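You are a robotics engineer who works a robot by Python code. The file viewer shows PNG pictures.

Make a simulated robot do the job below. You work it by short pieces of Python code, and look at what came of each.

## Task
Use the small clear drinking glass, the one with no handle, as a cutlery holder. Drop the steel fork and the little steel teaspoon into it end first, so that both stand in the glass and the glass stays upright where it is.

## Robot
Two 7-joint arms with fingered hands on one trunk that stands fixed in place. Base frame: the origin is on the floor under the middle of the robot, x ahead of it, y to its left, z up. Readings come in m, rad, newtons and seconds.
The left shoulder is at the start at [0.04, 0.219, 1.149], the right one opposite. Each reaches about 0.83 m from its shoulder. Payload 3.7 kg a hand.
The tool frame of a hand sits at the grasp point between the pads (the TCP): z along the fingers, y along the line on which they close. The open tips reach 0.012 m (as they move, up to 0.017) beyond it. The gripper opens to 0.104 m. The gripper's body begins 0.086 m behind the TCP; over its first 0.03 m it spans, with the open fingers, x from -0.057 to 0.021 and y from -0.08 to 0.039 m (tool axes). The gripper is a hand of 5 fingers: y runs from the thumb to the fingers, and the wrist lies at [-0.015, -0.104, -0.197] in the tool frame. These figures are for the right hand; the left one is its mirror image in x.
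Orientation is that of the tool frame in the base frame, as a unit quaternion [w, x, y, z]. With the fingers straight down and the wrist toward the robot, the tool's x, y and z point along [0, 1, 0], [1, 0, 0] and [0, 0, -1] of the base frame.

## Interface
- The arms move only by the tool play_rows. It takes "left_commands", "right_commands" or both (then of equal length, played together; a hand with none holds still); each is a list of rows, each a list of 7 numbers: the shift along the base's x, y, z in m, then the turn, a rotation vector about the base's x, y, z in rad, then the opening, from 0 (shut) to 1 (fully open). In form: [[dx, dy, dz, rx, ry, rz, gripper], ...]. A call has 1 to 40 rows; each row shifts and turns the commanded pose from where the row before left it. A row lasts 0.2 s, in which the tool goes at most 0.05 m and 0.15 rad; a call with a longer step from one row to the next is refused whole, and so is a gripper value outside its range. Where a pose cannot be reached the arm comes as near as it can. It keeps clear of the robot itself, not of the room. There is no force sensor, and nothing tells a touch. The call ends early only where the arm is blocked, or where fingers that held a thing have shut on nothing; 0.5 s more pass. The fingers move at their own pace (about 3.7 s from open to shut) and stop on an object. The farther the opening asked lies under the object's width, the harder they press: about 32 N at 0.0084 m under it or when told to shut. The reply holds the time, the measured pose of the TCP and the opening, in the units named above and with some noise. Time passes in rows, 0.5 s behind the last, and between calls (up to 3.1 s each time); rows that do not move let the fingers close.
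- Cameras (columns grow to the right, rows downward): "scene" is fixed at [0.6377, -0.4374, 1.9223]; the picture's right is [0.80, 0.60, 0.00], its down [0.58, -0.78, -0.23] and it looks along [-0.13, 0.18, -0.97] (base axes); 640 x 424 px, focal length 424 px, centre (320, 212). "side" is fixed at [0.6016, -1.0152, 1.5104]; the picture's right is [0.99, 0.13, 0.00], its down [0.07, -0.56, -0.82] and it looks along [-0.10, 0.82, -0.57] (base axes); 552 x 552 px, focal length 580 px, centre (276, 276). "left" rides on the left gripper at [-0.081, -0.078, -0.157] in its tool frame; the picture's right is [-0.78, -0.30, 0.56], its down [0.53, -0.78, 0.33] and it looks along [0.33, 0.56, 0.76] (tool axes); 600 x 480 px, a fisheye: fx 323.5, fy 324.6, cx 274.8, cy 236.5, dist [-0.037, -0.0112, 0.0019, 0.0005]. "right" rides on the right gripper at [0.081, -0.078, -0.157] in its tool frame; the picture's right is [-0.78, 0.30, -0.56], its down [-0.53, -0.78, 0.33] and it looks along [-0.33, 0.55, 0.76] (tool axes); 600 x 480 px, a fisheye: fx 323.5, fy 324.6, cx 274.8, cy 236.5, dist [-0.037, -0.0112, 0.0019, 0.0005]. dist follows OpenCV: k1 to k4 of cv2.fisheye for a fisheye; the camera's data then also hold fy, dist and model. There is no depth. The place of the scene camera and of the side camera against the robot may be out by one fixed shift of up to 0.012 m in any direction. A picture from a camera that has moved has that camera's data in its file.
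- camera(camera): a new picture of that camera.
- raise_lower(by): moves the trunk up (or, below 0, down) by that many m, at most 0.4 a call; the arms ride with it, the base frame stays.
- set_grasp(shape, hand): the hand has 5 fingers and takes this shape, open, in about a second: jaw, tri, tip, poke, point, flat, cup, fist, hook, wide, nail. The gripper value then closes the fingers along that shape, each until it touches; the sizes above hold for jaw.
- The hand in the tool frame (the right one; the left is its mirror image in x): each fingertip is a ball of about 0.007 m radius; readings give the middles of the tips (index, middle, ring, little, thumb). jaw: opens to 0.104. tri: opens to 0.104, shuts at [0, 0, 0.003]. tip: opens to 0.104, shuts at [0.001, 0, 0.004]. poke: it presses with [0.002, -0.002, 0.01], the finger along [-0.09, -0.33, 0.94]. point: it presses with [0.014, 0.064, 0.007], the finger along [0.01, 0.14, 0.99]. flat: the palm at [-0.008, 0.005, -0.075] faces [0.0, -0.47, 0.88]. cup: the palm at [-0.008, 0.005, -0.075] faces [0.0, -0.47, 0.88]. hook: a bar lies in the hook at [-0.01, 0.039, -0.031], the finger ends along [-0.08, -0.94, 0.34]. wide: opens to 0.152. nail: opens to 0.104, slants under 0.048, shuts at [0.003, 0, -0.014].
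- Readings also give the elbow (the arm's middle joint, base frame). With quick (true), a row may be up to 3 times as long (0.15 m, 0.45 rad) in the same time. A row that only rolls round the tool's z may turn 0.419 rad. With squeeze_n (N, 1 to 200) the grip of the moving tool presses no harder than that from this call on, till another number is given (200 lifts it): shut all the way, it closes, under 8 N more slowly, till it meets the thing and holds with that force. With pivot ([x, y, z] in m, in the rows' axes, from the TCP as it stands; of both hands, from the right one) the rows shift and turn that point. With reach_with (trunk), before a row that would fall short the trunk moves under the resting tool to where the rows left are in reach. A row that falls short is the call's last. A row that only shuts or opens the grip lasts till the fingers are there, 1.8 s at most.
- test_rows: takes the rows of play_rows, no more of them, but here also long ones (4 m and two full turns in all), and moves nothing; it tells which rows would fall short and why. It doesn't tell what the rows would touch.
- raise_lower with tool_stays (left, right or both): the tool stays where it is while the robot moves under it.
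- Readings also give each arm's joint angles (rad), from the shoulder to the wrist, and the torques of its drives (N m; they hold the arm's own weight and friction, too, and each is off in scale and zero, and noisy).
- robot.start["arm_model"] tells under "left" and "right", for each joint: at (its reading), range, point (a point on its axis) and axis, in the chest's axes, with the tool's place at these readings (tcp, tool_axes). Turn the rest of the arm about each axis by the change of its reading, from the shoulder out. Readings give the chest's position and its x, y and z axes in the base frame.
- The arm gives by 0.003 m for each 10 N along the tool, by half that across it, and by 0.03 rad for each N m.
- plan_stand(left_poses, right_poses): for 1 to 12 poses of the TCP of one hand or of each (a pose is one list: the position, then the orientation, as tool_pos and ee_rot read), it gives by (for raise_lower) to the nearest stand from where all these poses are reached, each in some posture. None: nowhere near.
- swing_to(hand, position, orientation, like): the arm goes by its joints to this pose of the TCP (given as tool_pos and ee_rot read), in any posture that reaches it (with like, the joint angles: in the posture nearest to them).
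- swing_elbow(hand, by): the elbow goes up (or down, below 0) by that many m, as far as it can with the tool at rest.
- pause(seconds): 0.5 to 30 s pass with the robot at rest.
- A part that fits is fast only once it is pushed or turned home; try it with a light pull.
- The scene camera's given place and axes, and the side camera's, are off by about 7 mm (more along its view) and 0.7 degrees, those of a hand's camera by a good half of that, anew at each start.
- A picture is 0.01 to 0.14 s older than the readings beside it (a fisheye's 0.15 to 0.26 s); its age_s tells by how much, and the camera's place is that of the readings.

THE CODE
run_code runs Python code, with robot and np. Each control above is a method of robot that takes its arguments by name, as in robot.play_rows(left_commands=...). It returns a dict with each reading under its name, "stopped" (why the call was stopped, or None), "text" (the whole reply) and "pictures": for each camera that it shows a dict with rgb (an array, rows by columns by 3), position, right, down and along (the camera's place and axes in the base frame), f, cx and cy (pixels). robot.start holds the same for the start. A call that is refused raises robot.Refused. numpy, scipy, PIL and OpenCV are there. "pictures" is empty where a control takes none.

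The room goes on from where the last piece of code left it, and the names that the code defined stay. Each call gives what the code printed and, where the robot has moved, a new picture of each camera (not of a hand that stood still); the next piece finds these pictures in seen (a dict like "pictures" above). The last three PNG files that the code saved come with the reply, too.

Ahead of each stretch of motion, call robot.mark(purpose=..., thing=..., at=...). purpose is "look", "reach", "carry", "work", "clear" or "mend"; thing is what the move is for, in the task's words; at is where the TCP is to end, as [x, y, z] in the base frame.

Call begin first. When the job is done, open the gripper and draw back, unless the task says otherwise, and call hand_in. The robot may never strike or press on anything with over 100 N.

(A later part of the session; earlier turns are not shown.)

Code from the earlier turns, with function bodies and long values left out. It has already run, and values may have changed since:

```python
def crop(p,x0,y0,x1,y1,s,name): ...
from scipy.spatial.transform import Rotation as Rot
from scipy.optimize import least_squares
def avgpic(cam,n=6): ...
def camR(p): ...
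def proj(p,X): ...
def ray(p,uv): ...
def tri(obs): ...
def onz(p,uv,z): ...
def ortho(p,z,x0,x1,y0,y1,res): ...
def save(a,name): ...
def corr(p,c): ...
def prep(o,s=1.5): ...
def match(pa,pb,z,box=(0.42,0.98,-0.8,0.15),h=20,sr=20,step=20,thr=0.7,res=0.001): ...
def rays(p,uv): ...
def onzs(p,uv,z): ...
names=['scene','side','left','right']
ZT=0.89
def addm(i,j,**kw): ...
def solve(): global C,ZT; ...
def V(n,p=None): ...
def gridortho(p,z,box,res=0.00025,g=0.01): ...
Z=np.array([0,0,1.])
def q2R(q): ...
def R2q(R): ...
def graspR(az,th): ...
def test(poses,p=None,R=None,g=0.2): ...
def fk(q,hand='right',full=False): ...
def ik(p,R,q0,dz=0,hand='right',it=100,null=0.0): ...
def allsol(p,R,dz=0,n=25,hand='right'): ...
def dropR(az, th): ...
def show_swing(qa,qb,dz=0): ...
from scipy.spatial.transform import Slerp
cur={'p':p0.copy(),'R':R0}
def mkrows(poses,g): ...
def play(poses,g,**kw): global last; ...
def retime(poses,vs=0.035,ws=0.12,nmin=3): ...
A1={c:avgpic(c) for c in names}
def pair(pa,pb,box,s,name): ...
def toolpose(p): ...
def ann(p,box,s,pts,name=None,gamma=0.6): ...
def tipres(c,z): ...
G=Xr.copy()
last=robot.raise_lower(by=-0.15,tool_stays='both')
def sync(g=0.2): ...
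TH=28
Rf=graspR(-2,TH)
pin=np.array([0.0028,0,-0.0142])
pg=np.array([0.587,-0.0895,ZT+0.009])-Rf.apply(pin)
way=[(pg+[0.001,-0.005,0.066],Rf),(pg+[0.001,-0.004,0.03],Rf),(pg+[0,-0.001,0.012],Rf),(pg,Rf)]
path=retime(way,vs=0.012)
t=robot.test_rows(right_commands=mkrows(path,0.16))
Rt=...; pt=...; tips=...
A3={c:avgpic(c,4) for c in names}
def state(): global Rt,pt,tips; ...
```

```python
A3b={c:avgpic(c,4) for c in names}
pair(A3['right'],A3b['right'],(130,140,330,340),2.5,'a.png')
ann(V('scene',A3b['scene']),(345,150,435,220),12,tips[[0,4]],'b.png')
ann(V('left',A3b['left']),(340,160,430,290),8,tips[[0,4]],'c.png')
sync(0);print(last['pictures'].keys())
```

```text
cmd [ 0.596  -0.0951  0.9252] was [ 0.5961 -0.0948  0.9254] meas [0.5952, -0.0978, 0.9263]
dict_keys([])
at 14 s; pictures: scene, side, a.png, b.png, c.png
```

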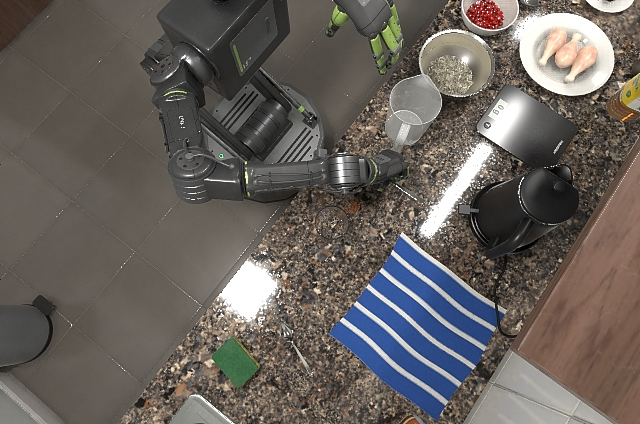

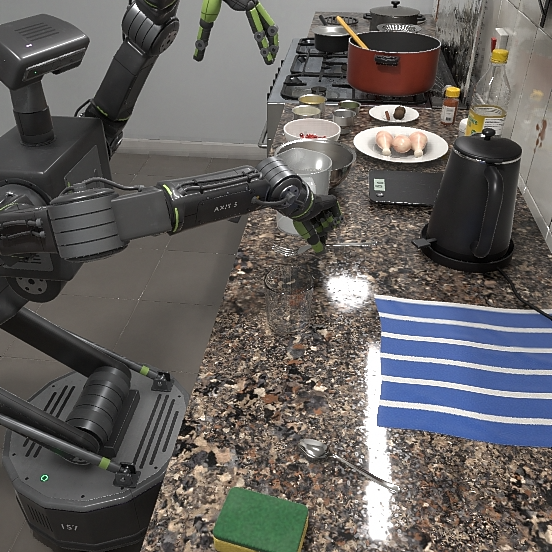

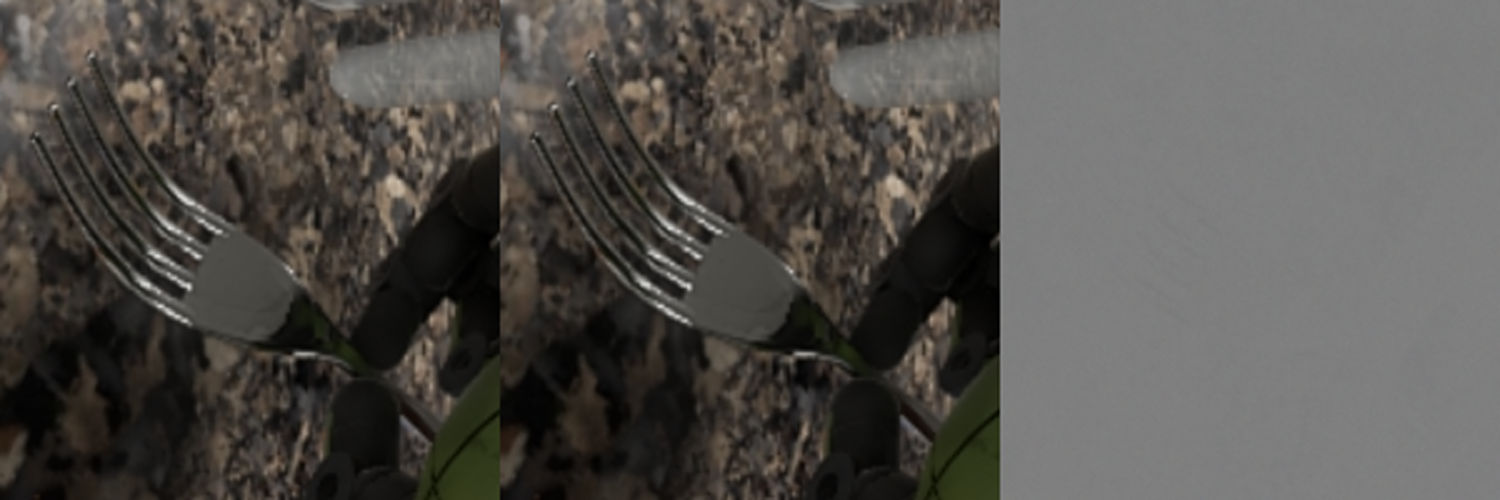

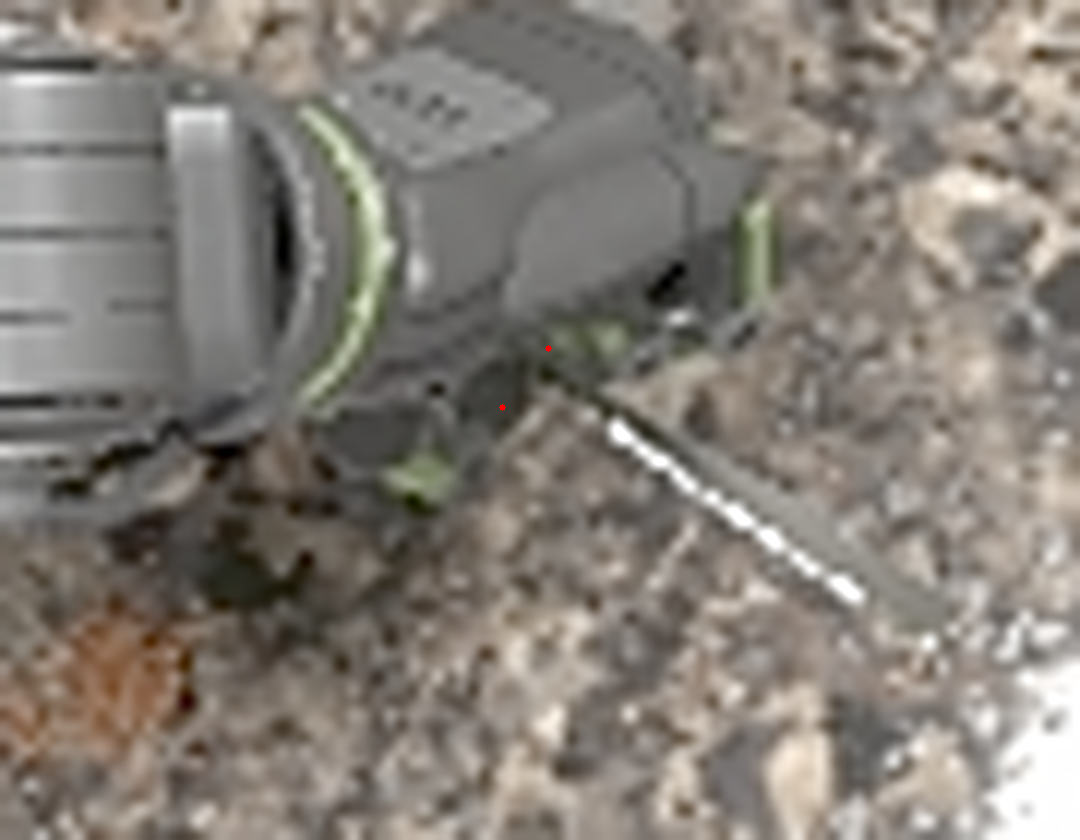

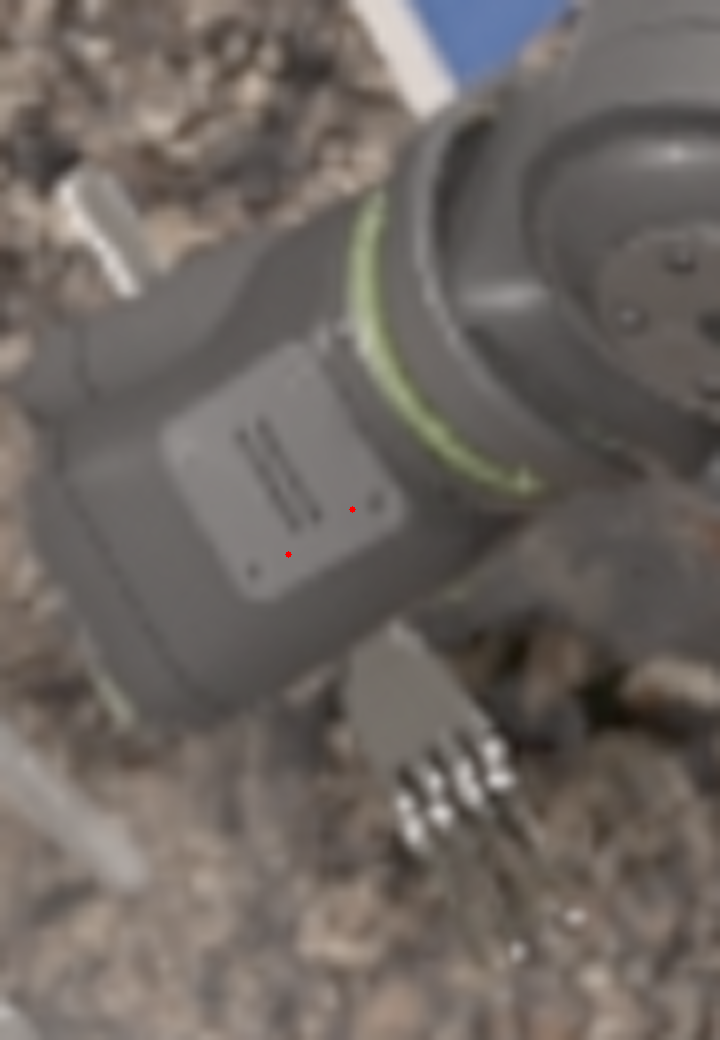

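```python
def px(x0,y0,s,u,v): return (x0+u/s-.5,y0+v/s-.5)
def VV(A): return {n:V(n,A[n]) for n in A}
W=VV(A3b);tp,tR=toolpose(A3b['right']);print(tp)
E,e=tri([(W['scene'],px(345,150,12,950,625)),(W['side'],px(265,190,9,1005,478)),(W['left'],px(340,160,8,78,170))]);print('end',E,e)
T,e=tri([(W['right'],px(130,140,2.5,63,93)),(W['left'],px(340,160,8,547,935))]);print('tines',T,e)
Et=tR.T@(E-tp);Tt=tR.T@(T-tp);Pt=np.mean(np.array(last['right_fingertips'])[[0,4]],0)
print(Et,Tt,Pt,np.linalg.norm(Et-Pt),np.degrees(np.arctan2((Et-Pt)[2],-(Et-Pt)[0])))
# glass outline check
a=np.linspace(0,2*np.pi,24,endpoint=False)
def ring(r,z): return np.c_[G[0]+r*np.cos(a),G[1]+r*np.sin(a),np.full(len(a),z)]
pts=np.vstack([ring(0.038,G[2]),ring(0.033,ZT)])
save(np.hstack([ann(V('side'),(255,255,325,345),8,pts,gamma=0.9),ann(V('left'),(440,145,510,235),8,pts,gamma=0.8),ann(V('right'),(155,145,225,235),8,pts,gamma=0.8)]),'a.png')
save(np.hstack([ann(V('side'),(255,255,325,345),8,[],gamma=0.9),ann(V('left'),(440,145,510,235),8,[],gamma=0.8),ann(V('right'),(155,145,225,235),8,[],gamma=0.8)]),'b.png')
```

```text
[ 0.5952 -0.0948  0.9255]
end [ 0.682  -0.098   0.9524] [array([0.4, 0.3]), array([ 0.1, -0.6]), array([0.7, 0.6])]
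tines [ 0.4901 -0.0996  0.9252] [array([-1. , -1.2]), array([-0.1, -0.4])]
[-0.0893 -0.      0.0173] [ 0.0926 -0.0086 -0.0492] [ 0.0039 -0.0028 -0.0146] 0.09847857566096112 18.853920054934157
at 14 s; pictures: a.png, b.png
```

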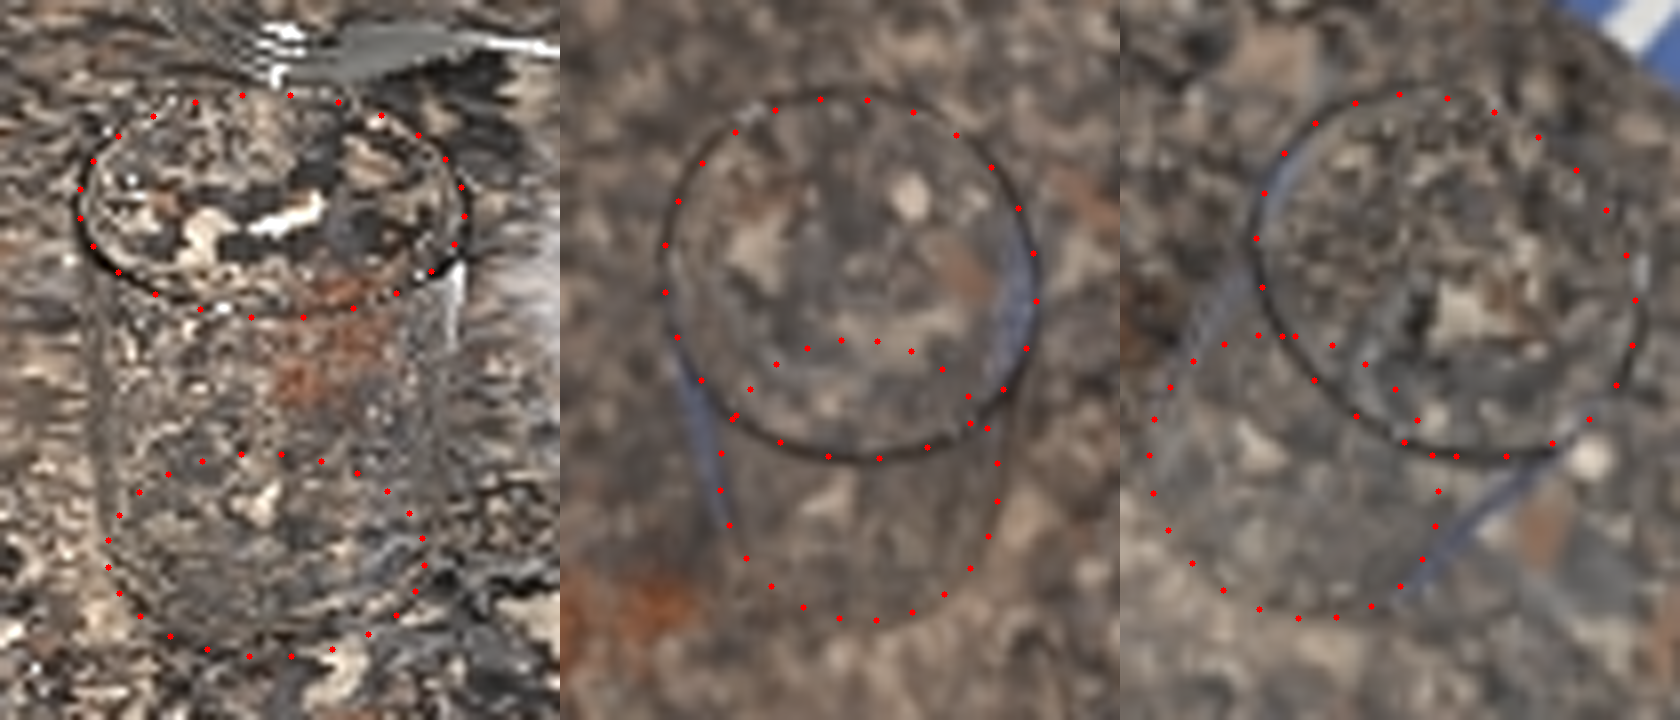

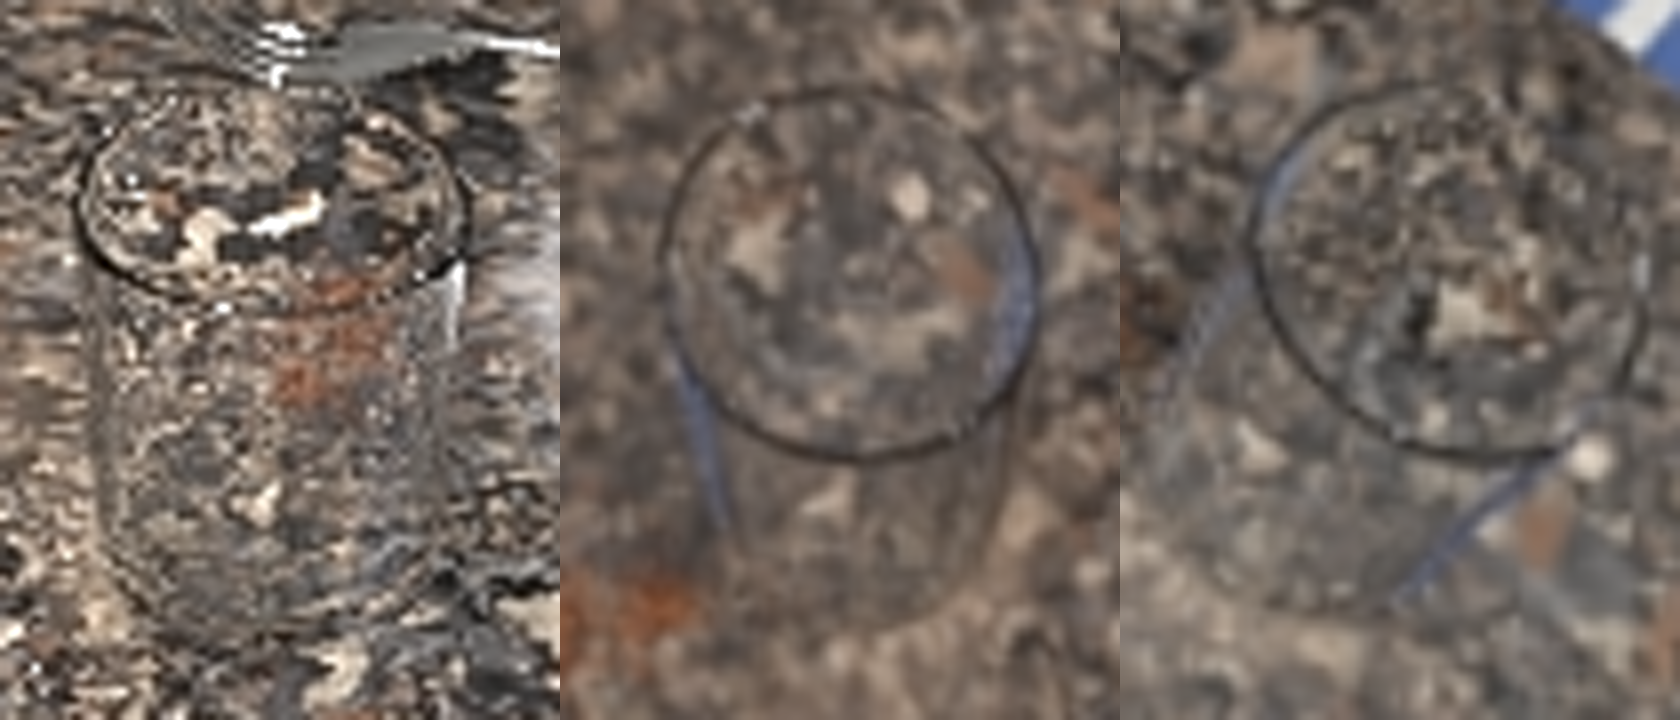

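```python
for nm,sc,si in [('littlePIP',(735,325),(690,262)),('littleDIP',(655,357),(636,286))]:
    X,e=tri([(W['scene'],px(345,150,12,*sc)),(W['side'],px(265,190,9,*si))]);print(nm,tR.T@(X-tp),e)
def seg(a,b,r,n=6): return [np.r_[np.array(a)+(np.array(b)-np.array(a))*s,r] for s in np.linspace(0,1,n)]
HAND=np.array(seg([0.004,0.007,-0.014],[0.007,0.043,-0.04],0.009)+seg([0.007,0.043,-0.04],[0.012,0.028,-0.085],0.011)+
 seg([0.003,-0.01,-0.015],[0.001,-0.04,-0.02],0.01)+seg([0.001,-0.04,-0.02],[0.005,-0.04,-0.09],0.014)+
 seg([-0.01,0.008,-0.04],[-0.01,0.03,-0.045],0.009)+seg([-0.027,0.005,-0.046],[-0.028,0.027,-0.048],0.009)+
 seg([-0.04,0.003,-0.055],[-0.044,0.02,-0.056],0.009)+seg([-0.044,0.02,-0.056],[-0.047,0.02,-0.095],0.011)+
 seg([-0.045,0.02,-0.095],[-0.035,-0.03,-0.13],0.014)+seg([-0.015,-0.03,-0.13],[-0.015,-0.104,-0.197],0.04)+[np.r_[0.081,-0.078,-0.157,0.025]])
def clear(p,R,pts):
    X=p+R.apply(pts[:,:3]);r=pts[:,3]
    rho=np.hypot(X[:,0]-G[0],X[:,1]-G[1]);zz=np.clip(X[:,2],ZT,G[2]);rw=0.032+(zz-ZT)/(G[2]-ZT)*0.006
    gl=(np.hypot(rho-rw,X[:,2]-zz)-r-0.001).min()
    jh=(np.hypot(np.hypot(X[:,0]-0.55,X[:,1]+0.028),np.maximum(X[:,2]-1.015,0))-r-0.01).min()
    jg=(np.hypot(np.maximum(np.hypot(X[:,0]-0.53,X[:,1]-0.058)-0.058,0),np.maximum(X[:,2]-1.035,0))-r).min()
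    lo=np.array([0.34,-0.075,1.243]);hi=np.array([0.5,0.02,1.45])
    lh=(np.linalg.norm(X-np.clip(X,lo,hi),axis=1)-r).min()
    return np.array([gl,min(jh,jg),lh,(X[:,2]-r).min()-ZT])
FORK=np.array(seg(Pt,Et,0.005,12)+seg(Pt,Tt,0.013))
az=90;lam=26;Rd=dropR(az,19+lam);h=np.array([np.cos(np.radians(az)),np.sin(np.radians(az)),0])
pin_fin=G+0.023*h+0.017*Z;p_fin=pin_fin-Rd.apply(Pt)
print('final',p_fin,'end',p_fin+Rd.apply(Et)-[G[0],G[1],ZT],clear(p_fin,Rd,HAND),clear(p_fin,Rd,FORK[:12]))
p_hov=G+0.02*Z-0.005*h-Rd.apply(Et)
def bez(P,n=30):
    from math import comb
    P=np.array(P);m=len(P)-1
    return [sum(comb(m,i)*s**i*(1-s)**(m-i)*P[i] for i in range(m+1)) for s in np.linspace(0,1,n+1)[1:]]
sl=Slerp([0,1],Rot.concatenate([cur['R'],Rd]))
ps=bez([cur['p'],cur['p']+[0,-0.02,0.10],p_hov+[0.01,0.05,0.02],p_hov])
ss=np.clip((np.linspace(0,1,31)[1:]-0.08)/0.92,0,1)**1.3
path=retime([(p,sl(s)) for p,s in zip(ps,ss)],vs=0.02,ws=0.12)
q=np.array(last['right_joint angles']);np.set_printoptions(precision=3)
for p,R in path+[(p_fin,Rd)]:
    q,e,el=ik(p,R,q,-0.149,it=30,null=0.2)
    print(p,clear(p,R,HAND),clear(p,R,FORK),q,round(e,4))
print(robot.test_rows(right_commands=mkrows(path+[(p_fin,Rd)],0))['text'])
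```

```text
littlePIP [-0.0474  0.0093 -0.0477] [array([0.3, 0.2]), array([-0.5, -0.1])]
littleDIP [-0.0406 -0.0061 -0.0539] [array([-0., -0.]), array([0., 0.])]
final [ 0.5417 -0.2392  0.981 ] end [ 0.0028 -0.0204  0.018 ] [0.0029 0.1992 0.2122 0.0909] [0.0066 0.204  0.2999 0.013 ]
[ 0.596 -0.096  0.932] [0.084 0.011 0.139 0.046] [0.12  0.049 0.296 0.031] [-1.073  2.547  1.147  1.433  2.243 -0.751 -1.08 ] 0.0
[ 0.595 -0.1    0.944] [0.082 0.014 0.132 0.058] [0.116 0.052 0.284 0.044] [-1.058  2.544  1.162  1.419  2.251 -0.784 -1.083] 0.0
[ 0.594 -0.105  0.963] [0.078 0.019 0.123 0.077] [0.111 0.056 0.264 0.065] [-1.037  2.534  1.181  1.397  2.271 -0.827 -1.052] 0.0
[ 0.591 -0.112  0.982] [0.074 0.026 0.116 0.095] [0.107 0.06  0.242 0.088] [-1.016  2.52   1.198  1.373  2.294 -0.864 -0.982] 0.0
[ 0.587 -0.119  0.999] [0.07  0.04  0.112 0.111] [0.105 0.065 0.219 0.11 ] [-0.996  2.502  1.211  1.354  2.316 -0.896 -0.891] 0.0
[ 0.583 -0.127  1.014] [0.07  0.057 0.11  0.125] [0.103 0.072 0.197 0.126] [-0.978  2.482  1.22   1.34   2.334 -0.92  -0.795] 0.0
[ 0.579 -0.135  1.027] [0.071 0.074 0.11  0.136] [0.102 0.081 0.178 0.134] [-0.96   2.459  1.225  1.333  2.348 -0.936 -0.695] 0.0
[ 0.574 -0.143  1.037] [0.073 0.09  0.114 0.146] [0.102 0.091 0.16  0.137] [-0.943  2.435  1.226  1.33   2.359 -0.948 -0.594] 0.0
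[ 0.57  -0.151  1.047] [0.076 0.105 0.113 0.154] [0.096 0.102 0.145 0.139] [-0.926  2.41   1.223  1.333  2.367 -0.954 -0.49 ] 0.0
[ 0.566 -0.158  1.054] [0.08  0.119 0.112 0.162] [0.087 0.113 0.131 0.139] [-0.909  2.384  1.216  1.34   2.373 -0.956 -0.385] 0.0
[ 0.561 -0.166  1.061] [0.084 0.13  0.114 0.168] [0.076 0.124 0.12  0.138] [-0.891  2.356  1.207  1.35   2.376 -0.955 -0.279] 0.0
[ 0.558 -0.174  1.066] [0.087 0.14  0.118 0.173] [0.064 0.134 0.11  0.136] [-0.873  2.328  1.194  1.364  2.377 -0.951 -0.171] 0.0
[ 0.554 -0.181  1.07 ] [0.09  0.149 0.123 0.177] [0.053 0.144 0.104 0.133] [-0.854  2.299  1.178  1.382  2.376 -0.944 -0.062] 0.0
[ 0.551 -0.189  1.073] [0.093 0.158 0.13  0.181] [0.043 0.153 0.1   0.13 ] [-0.835  2.27   1.16   1.401  2.372 -0.935  0.049] 0.0
[ 0.547 -0.196  1.075] [0.095 0.167 0.139 0.183] [0.036 0.162 0.1   0.126] [-0.814  2.241  1.138  1.423  2.366 -0.924  0.161] 0.0
[ 0.545 -0.203  1.076] [0.096 0.175 0.147 0.185] [0.031 0.171 0.103 0.121] [-0.793  2.213  1.114  1.447  2.358 -0.912  0.275] 0.0
[ 0.542 -0.21   1.076] [0.097 0.182 0.157 0.186] [0.03  0.178 0.109 0.116] [-0.771  2.185  1.088  1.472  2.347 -0.9    0.39 ] 0.0
[ 0.54  -0.217  1.074] [0.097 0.189 0.167 0.186] [0.032 0.185 0.117 0.11 ] [-0.748  2.158  1.059  1.498  2.334 -0.886  0.507] 0.0
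[ 0.539 -0.222  1.073] [0.095 0.194 0.174 0.185] [0.033 0.19  0.124 0.106] [-0.734  2.14   1.039  1.516  2.324 -0.877  0.586] 0.0
[ 0.539 -0.224  1.072] [0.092 0.196 0.178 0.182] [0.033 0.192 0.128 0.104] [-0.727  2.132  1.029  1.525  2.318 -0.872  0.626] 0.0
[ 0.542 -0.239  0.981] [0.003 0.199 0.212 0.091] [0.007 0.17  0.199 0.013] [-0.803  2.045  0.895  1.64   2.325 -0.681  0.499] 0.0
every row is in reach
right fingertips at the last pose, as now bent (base frame): [[0.548, -0.246, 0.994], [0.539, -0.285, 1.016], [0.536, -0.302, 1.009], [0.536, -0.314, 1.004], [0.531, -0.248, 0.994]]
at 14 s; pictures: scene, side
```

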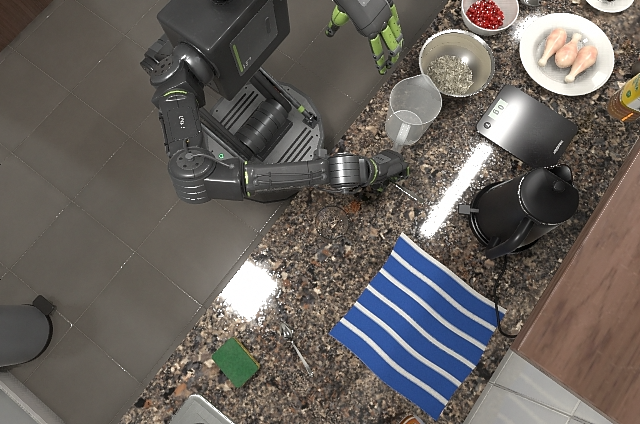

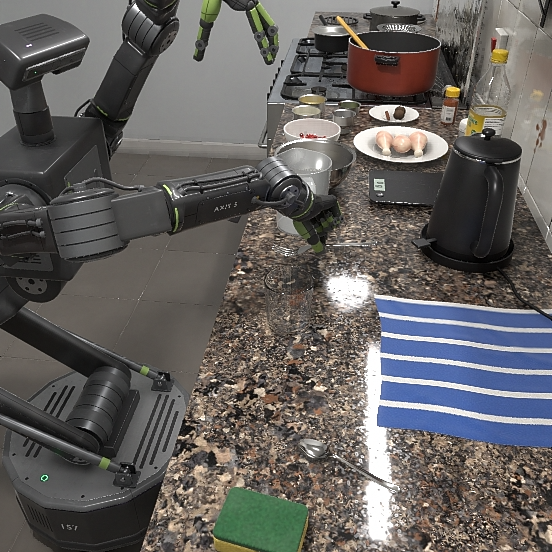

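```python
robot.mark(purpose='carry',thing='steel fork',at=[float(v) for v in p_fin])
play(path,0.0,squeeze_n=8)
A4={c:avgpic(c,4) for c in names};W=VV(A4);tp,tR=toolpose(A4['right']);print(tp)
pts=tp+np.array([Et,Pt,Tt])@tR.T
ann(W['right'],(110,130,430,450),3,pts,'a.png')
ann(W['side'],(230,120,370,350),4.5,pts,'b.png',0.8)
save(np.hstack([ann(W['left'],(400,90,540,250),5,pts),ann(W['scene'],(295,175,365,255),10,pts)]),'c.png')
```

```text
stopped None cmd [ 0.539 -0.224  1.072] rot err [ 0.003  0.287 -0.057]
time: 18.2
right_tool_pos: [0.5382, -0.2245, 1.0733]
right_ee_rot: [-0.272, 0.654, 0.652, 0.269]
right_width: 0.0
right_shape: nail
right_fingertips: [[0.0049, 0.0039, -0.0136], [-0.0079, -0.002, -0.0587], [-0.0255, -0.0044, -0.0647], [-0.037, -0.0061, -0.0709], [0.0032, -0.0103, -0.0141]]
right_joint angles: [-0.6, 2.185, 0.836, 1.527, 2.461, -0.815, 0.548]
right_joint torques: [10.92, 6.66, 7.22, -2.68, 0.33, 0.58, -0.01]
right_elbow: [0.1621, -0.4688, 1.1539]
right joints allow a turn about the tool's z of: [1.396, -0.873]
trunk travel left (down, up): [-0.236, 0.235]
chest position: [0.0011, -0.0016, 0.9995]
chest axes: [[1.0, 0.0, -0.0011], [0.0, 1.0, 0.002], [0.0011, -0.002, 1.0]]
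[ 0.54  -0.224  1.072]
at 18 s; pictures: scene, right, side, a.png, b.png, c.png
```

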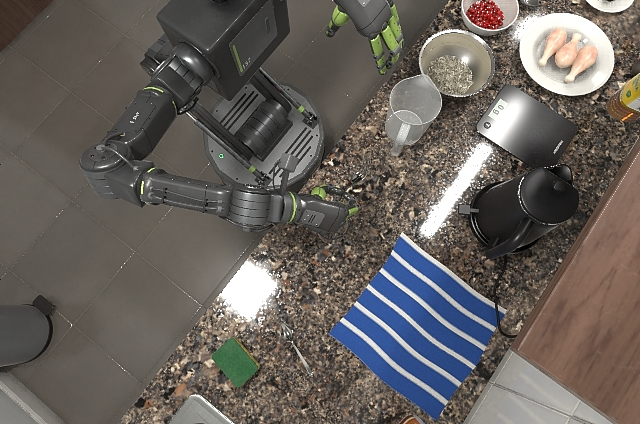

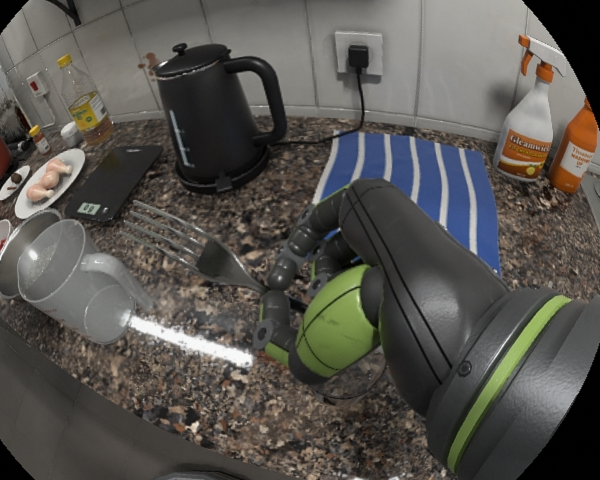

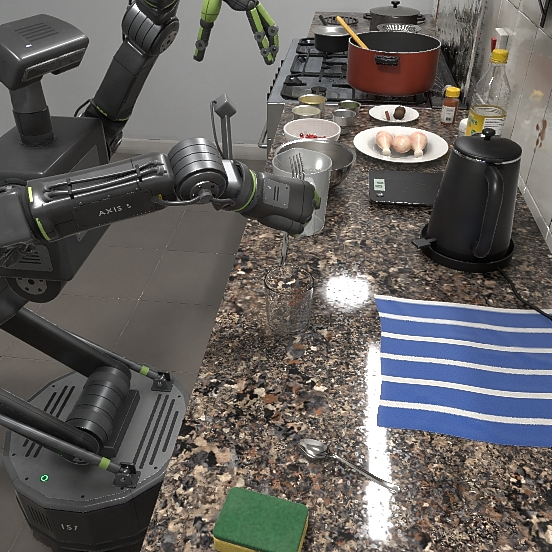

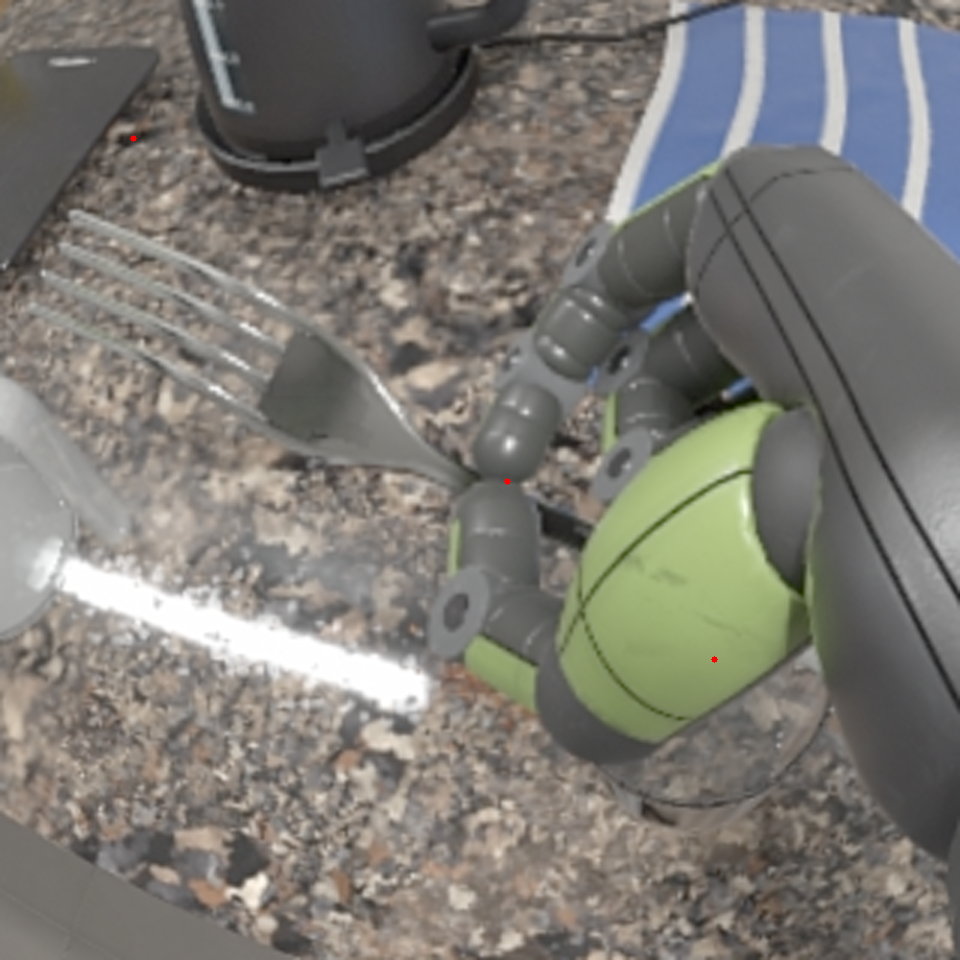

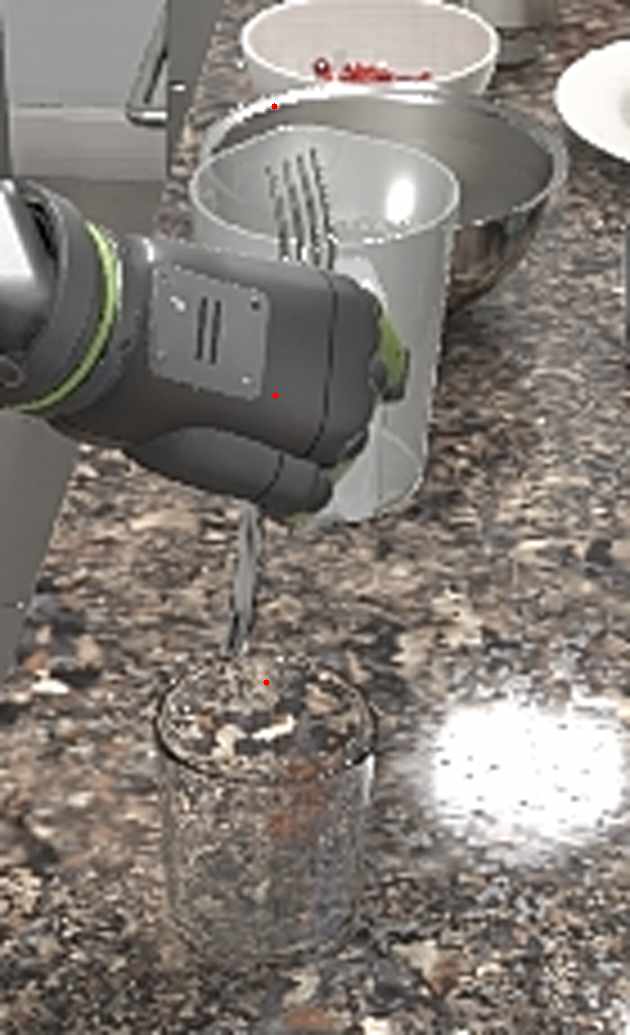

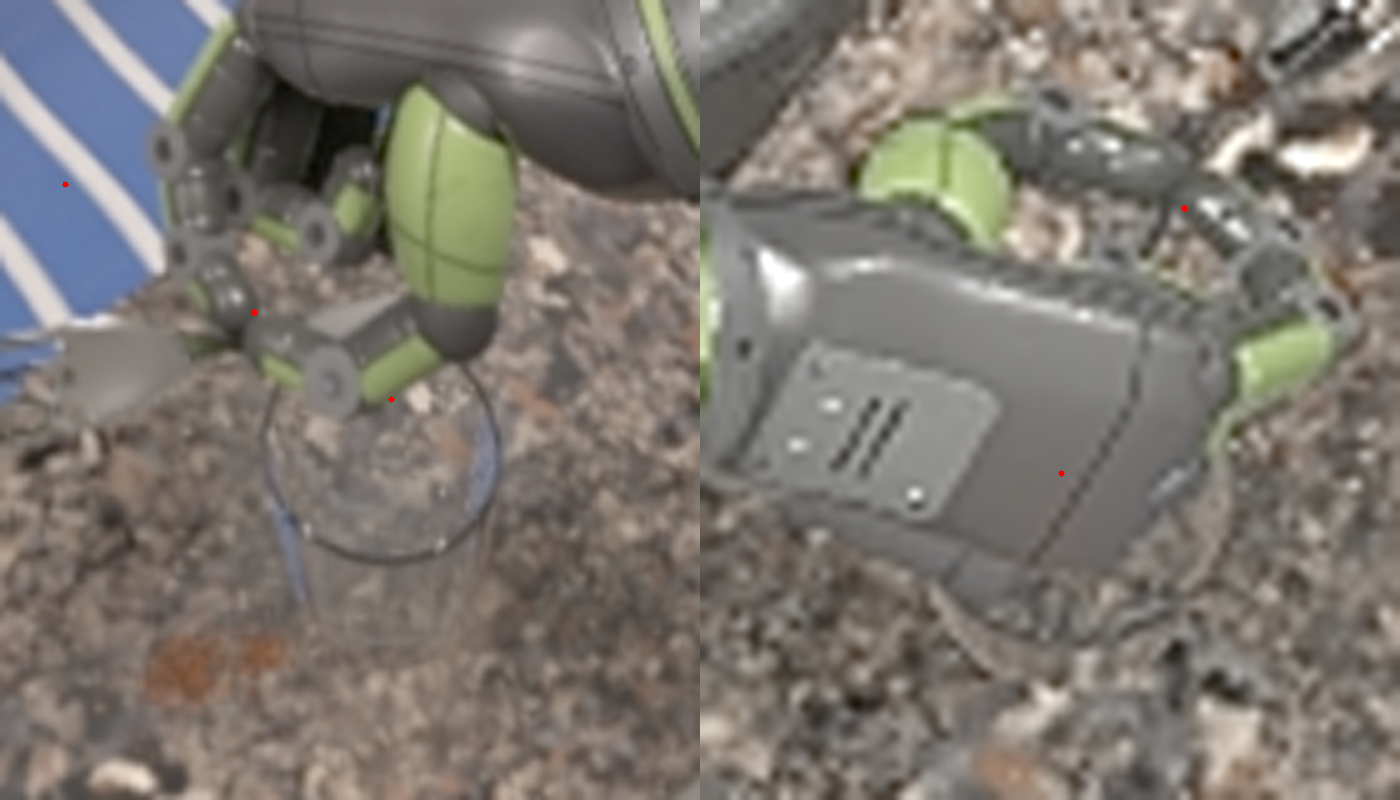

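```python
A4b={c:avgpic(c,4) for c in names};W=VV(A4b);tp,tR=toolpose(A4b['right'])
np.set_printoptions(precision=4)
T,e=tri([(W['right'],px(110,130,3,52,260)),(W['side'],px(230,120,4.5,292,158))]);print('tines',T,e,tR.T@(T-tp))
B,e=tri([(W['right'],px(110,130,3,278,370)),(W['left'],px(400,90,5,65,380))]);print('tine root',B,e,tR.T@(B-tp))
print('pinch',tp+tR@Pt)
pair(A4['right'],A4b['right'],(110,170,330,340),2.5,'a.png')
ann(W['left'],(370,100,510,220),8,[],'b.png')
save(np.hstack([ann(W['side'],(260,215,320,295),12,[]),ann(W['scene'],(305,160,375,240),12,[])]),'c.png')
```

```text
tines [ 0.5342 -0.1524  1.1371] [array([0.1, 0.2]), array([ 0. , -0.1])] [ 0.0963 -0.0055  0.0046]
tine root [ 0.5457 -0.1807  1.0946] [array([-0.1,  0.5]), array([-0.2, -0.2])] [0.0462 0.006  0.0146]
pinch [ 0.5369 -0.2313  1.0853]
at 18 s; pictures: a.png, b.png, c.png
```

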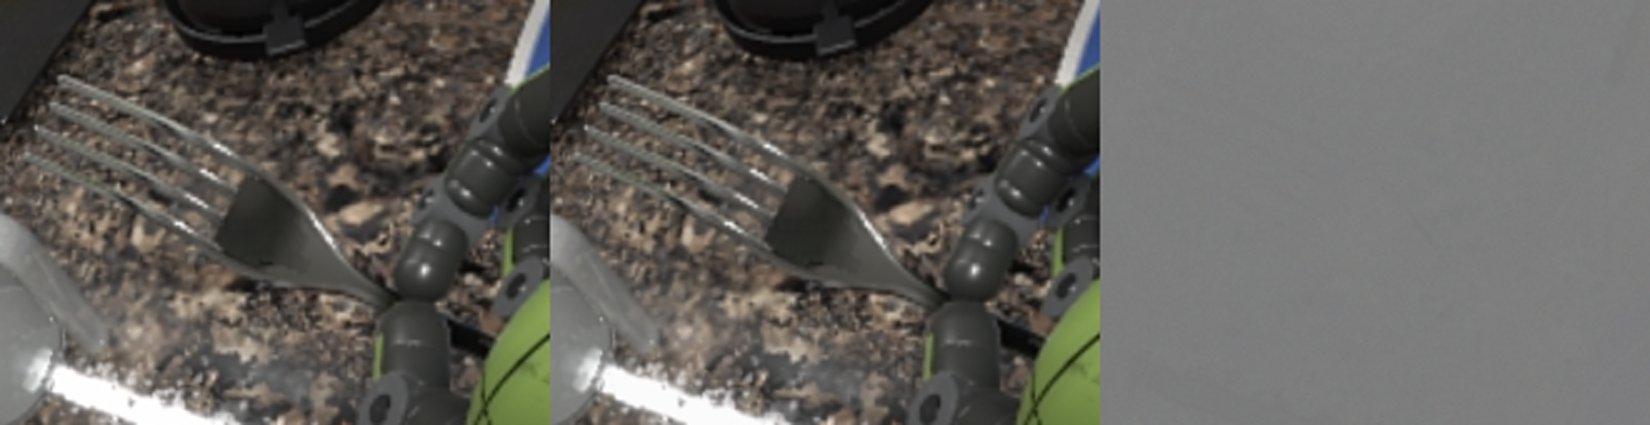

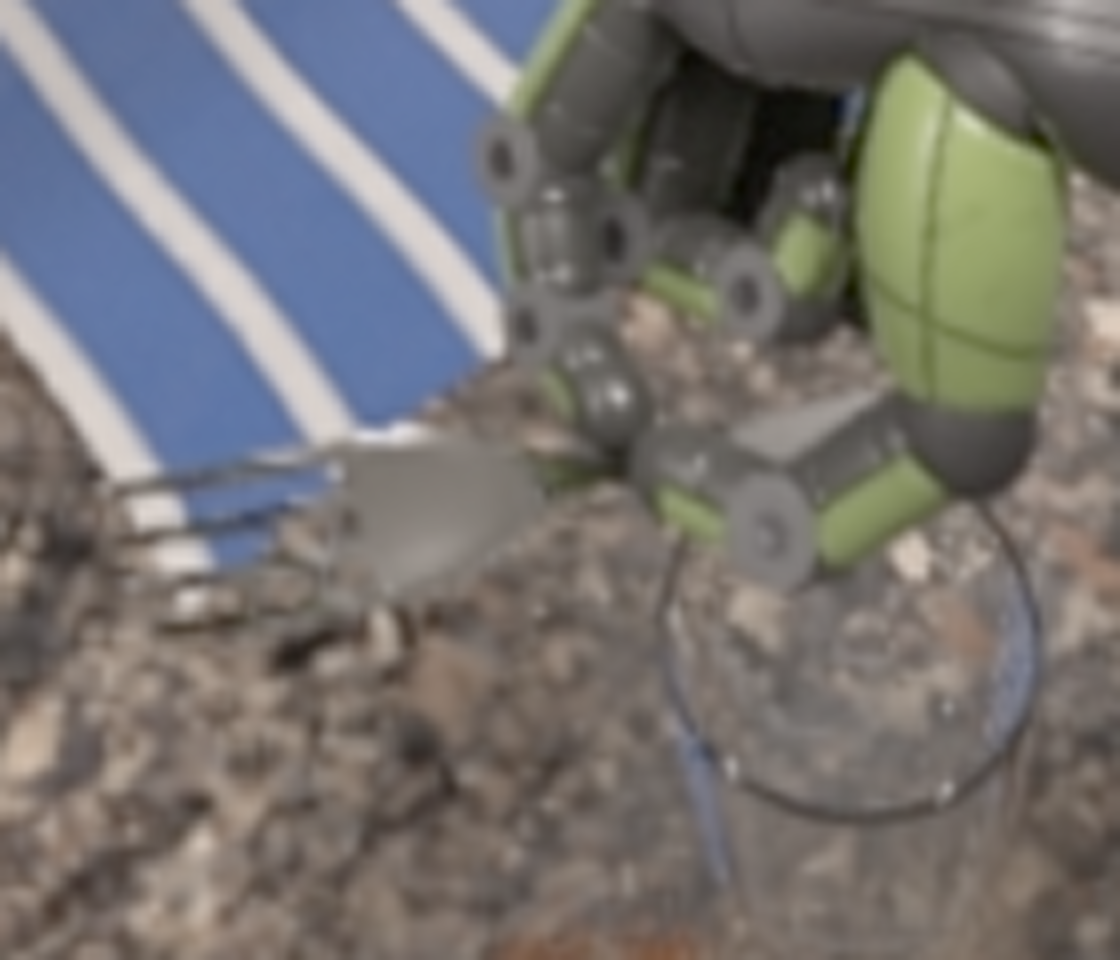

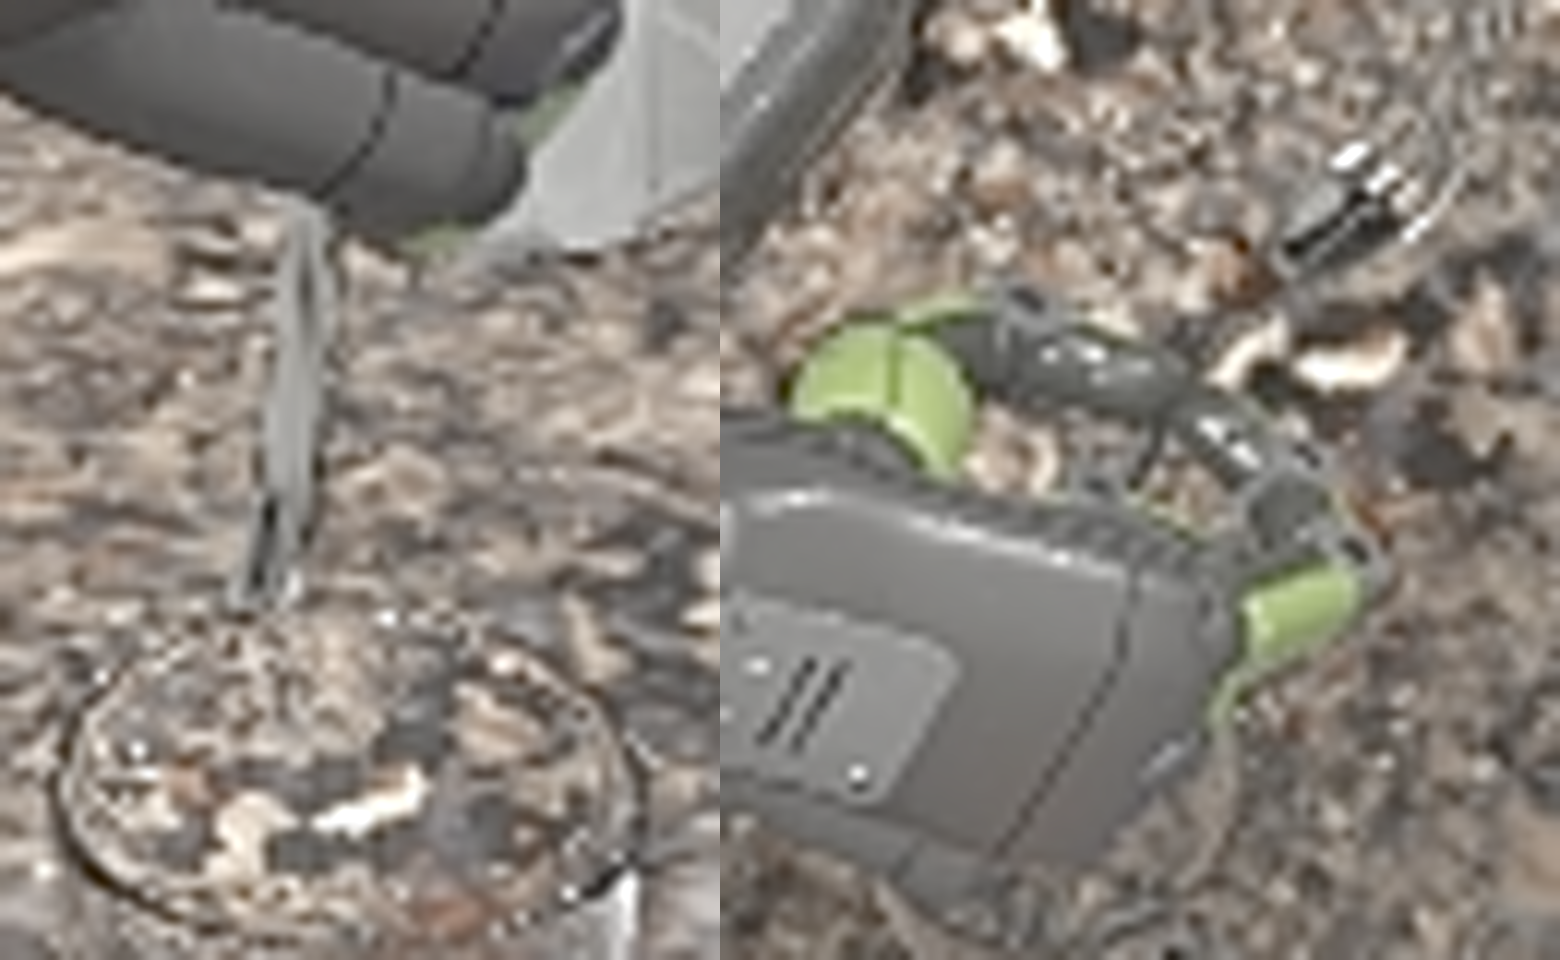

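```python
d=ray(W['side'],px(260,215,12,265,605));o=W['side']['position']
Lf=np.linalg.norm(Et-Tt)
ts=np.linspace(0.7,1.1,4001);Xs=o+ts[:,None]*d;er=abs(np.linalg.norm(Xs-T,axis=1)-Lf)
i=np.argmin(np.where(ts<0.95,er,9));E=Xs[i];print(E,ts[i],tR.T@(E-tp),np.linalg.norm(E-B))
print((proj(W['left'],E)+.5-[370,100])*8)
N,e=tri([(W['right'],px(110,130,3,462,478)),(W['left'],px(370,100,8,590,470))]);print('neck',N,e,tR.T@(N-tp),np.linalg.norm(N-E))
ax=(N-E)/np.linalg.norm(N-E);print(ax,np.degrees(np.arccos(ax[2])),tR.T@ax)
```

```text
[ 0.5332 -0.3185  1.0374] 0.8402000000000001 [-0.0917 -0.0066 -0.0423] 0.14973876035038267
[[1052.9747  331.8654]]
neck [ 0.5387 -0.2203  1.0792] [array([ 0. , -0.2]), array([0.1, 0.1])] [ 0.0073 -0.0009 -0.0025] 0.1068752770504044
[0.0522 0.9189 0.3911] 66.97992168473426 [0.9266 0.0528 0.3723]
at 18 s; pictures: none, as the robot has not moved
```

```python
FM=np.array([[0.492,0,0.022],[0.505,0,0.010],[0.52,0,0.003],[0.537,0,0.002],[0.555,0,0.006],[0.573,0,0.010],[0.587,0,0.009],[0.62,0,0.0048],[0.66,0,0.0015],[0.683,0,0.002]])-[0.587,0,0.009]
def dline(uv,poly):
    a,b=poly[:-1],poly[1:];t=np.clip(((uv-a)*(b-a)).sum(1)/((b-a)**2).sum(1),0,1);d=a+t[:,None]*(b-a)-uv
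    i=np.argmin((d**2).sum(1));n=(b-a)[i]/np.linalg.norm((b-a)[i]);return d[i,0]*n[1]-d[i,1]*n[0]
def fitobj(model,pobs,lobs,x0):
    def f(x):
        R=Rot.from_rotvec(x[3:]);r=[]
        for p,m,uv in pobs: r+=list(proj(p,x[:3]+R.apply(m))[0]-uv)
        for p,uv in lobs: r.append(dline(np.array(uv),proj(p,x[:3]+R.apply(model))))
        return r
    s=least_squares(f,x0,x_scale=[.01]*3+[.1]*3);print(np.round(s.fun,1));return s.x[:3],Rot.from_rotvec(s.x[3:])
wy=np.array([0,1,0])
pobs=[(W['right'],FM[0]+0.0095*wy,px(110,130,3,72,212)),(W['right'],FM[0]-0.0095*wy,px(110,130,3,30,308)),
      (W['side'],FM[0]+0.0095*wy,px(230,120,4.5,314,149)),(W['side'],FM[0]-0.0095*wy,px(230,120,4.5,268,168)),
      (W['right'],FM[3],px(110,130,3,278,372)),(W['left'],FM[3],px(370,100,8,350,525)),(W['side'],FM[-1],px(260,215,12,265,605))]
lobs=[(W['right'],px(110,130,3,462,478)),(W['right'],px(110,130,3,565,525)),(W['left'],px(370,100,8,580,470)),(W['left'],px(370,100,8,770,440)),(W['side'],px(260,215,12,305,260))]
Rg=Rot.align_vectors([E-B,T-B],[FM[-1]-FM[3],FM[0]-FM[3]])[0]
fp,fR=fitobj(FM,pobs,lobs,np.r_[tp+tR@Pt,Rg.as_rotvec()])
Fw=fp+fR.apply(FM);Ft=(Fw-tp)@tR;print(np.c_[Fw,Ft]);print('fork axes in tool',tR.T@fR.as_matrix())
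tipsn=tp+np.array(last['right_fingertips'])[[0,4]]@tR.T
save(np.hstack([ann(W['right'],(220,250,320,350),6,np.vstack([Fw,tipsn])),ann(W['left'],(420,130,480,190),10,np.vstack([Fw,tipsn])),ann(W['scene'],(325,160,375,210),12,np.vstack([Fw,tipsn]))]),'a.png')
```

```text
[ 0.3  1.1 -0.2 -0.4  0.6  0.7  1.2 -0.3 -1.5 -0.2  1.1 -1.4 -0.5  0.8 -0.3 -1.2  1.2  1.7  1.4]
[[ 0.535  -0.1504  1.1357  0.0967 -0.0047  0.0069]
 [ 0.5407 -0.1576  1.1205  0.0809  0.001   0.0126]
 [ 0.5434 -0.1684  1.1082  0.0646  0.0038  0.0137]
 [ 0.5427 -0.183   1.0995  0.0481  0.003   0.0095]
 [ 0.5391 -0.2002  1.0941  0.0321 -0.0006  0.0012]
 [ 0.5356 -0.2175  1.0887  0.016  -0.0041 -0.0072]
 [ 0.5351 -0.2294  1.0813  0.0024 -0.0046 -0.0104]
 [ 0.5349 -0.257   1.0627 -0.0303 -0.0048 -0.0167]
 [ 0.5337 -0.291   1.0415 -0.0694 -0.006  -0.0257]
 [ 0.5317 -0.3115  1.031  -0.0912 -0.008  -0.0328]]
fork axes in tool [[-0.9541  0.1021  0.2815]
 [-0.0755  0.8276 -0.5562]
 [-0.2897 -0.5519 -0.782 ]]
at 18 s; pictures: a.png
```

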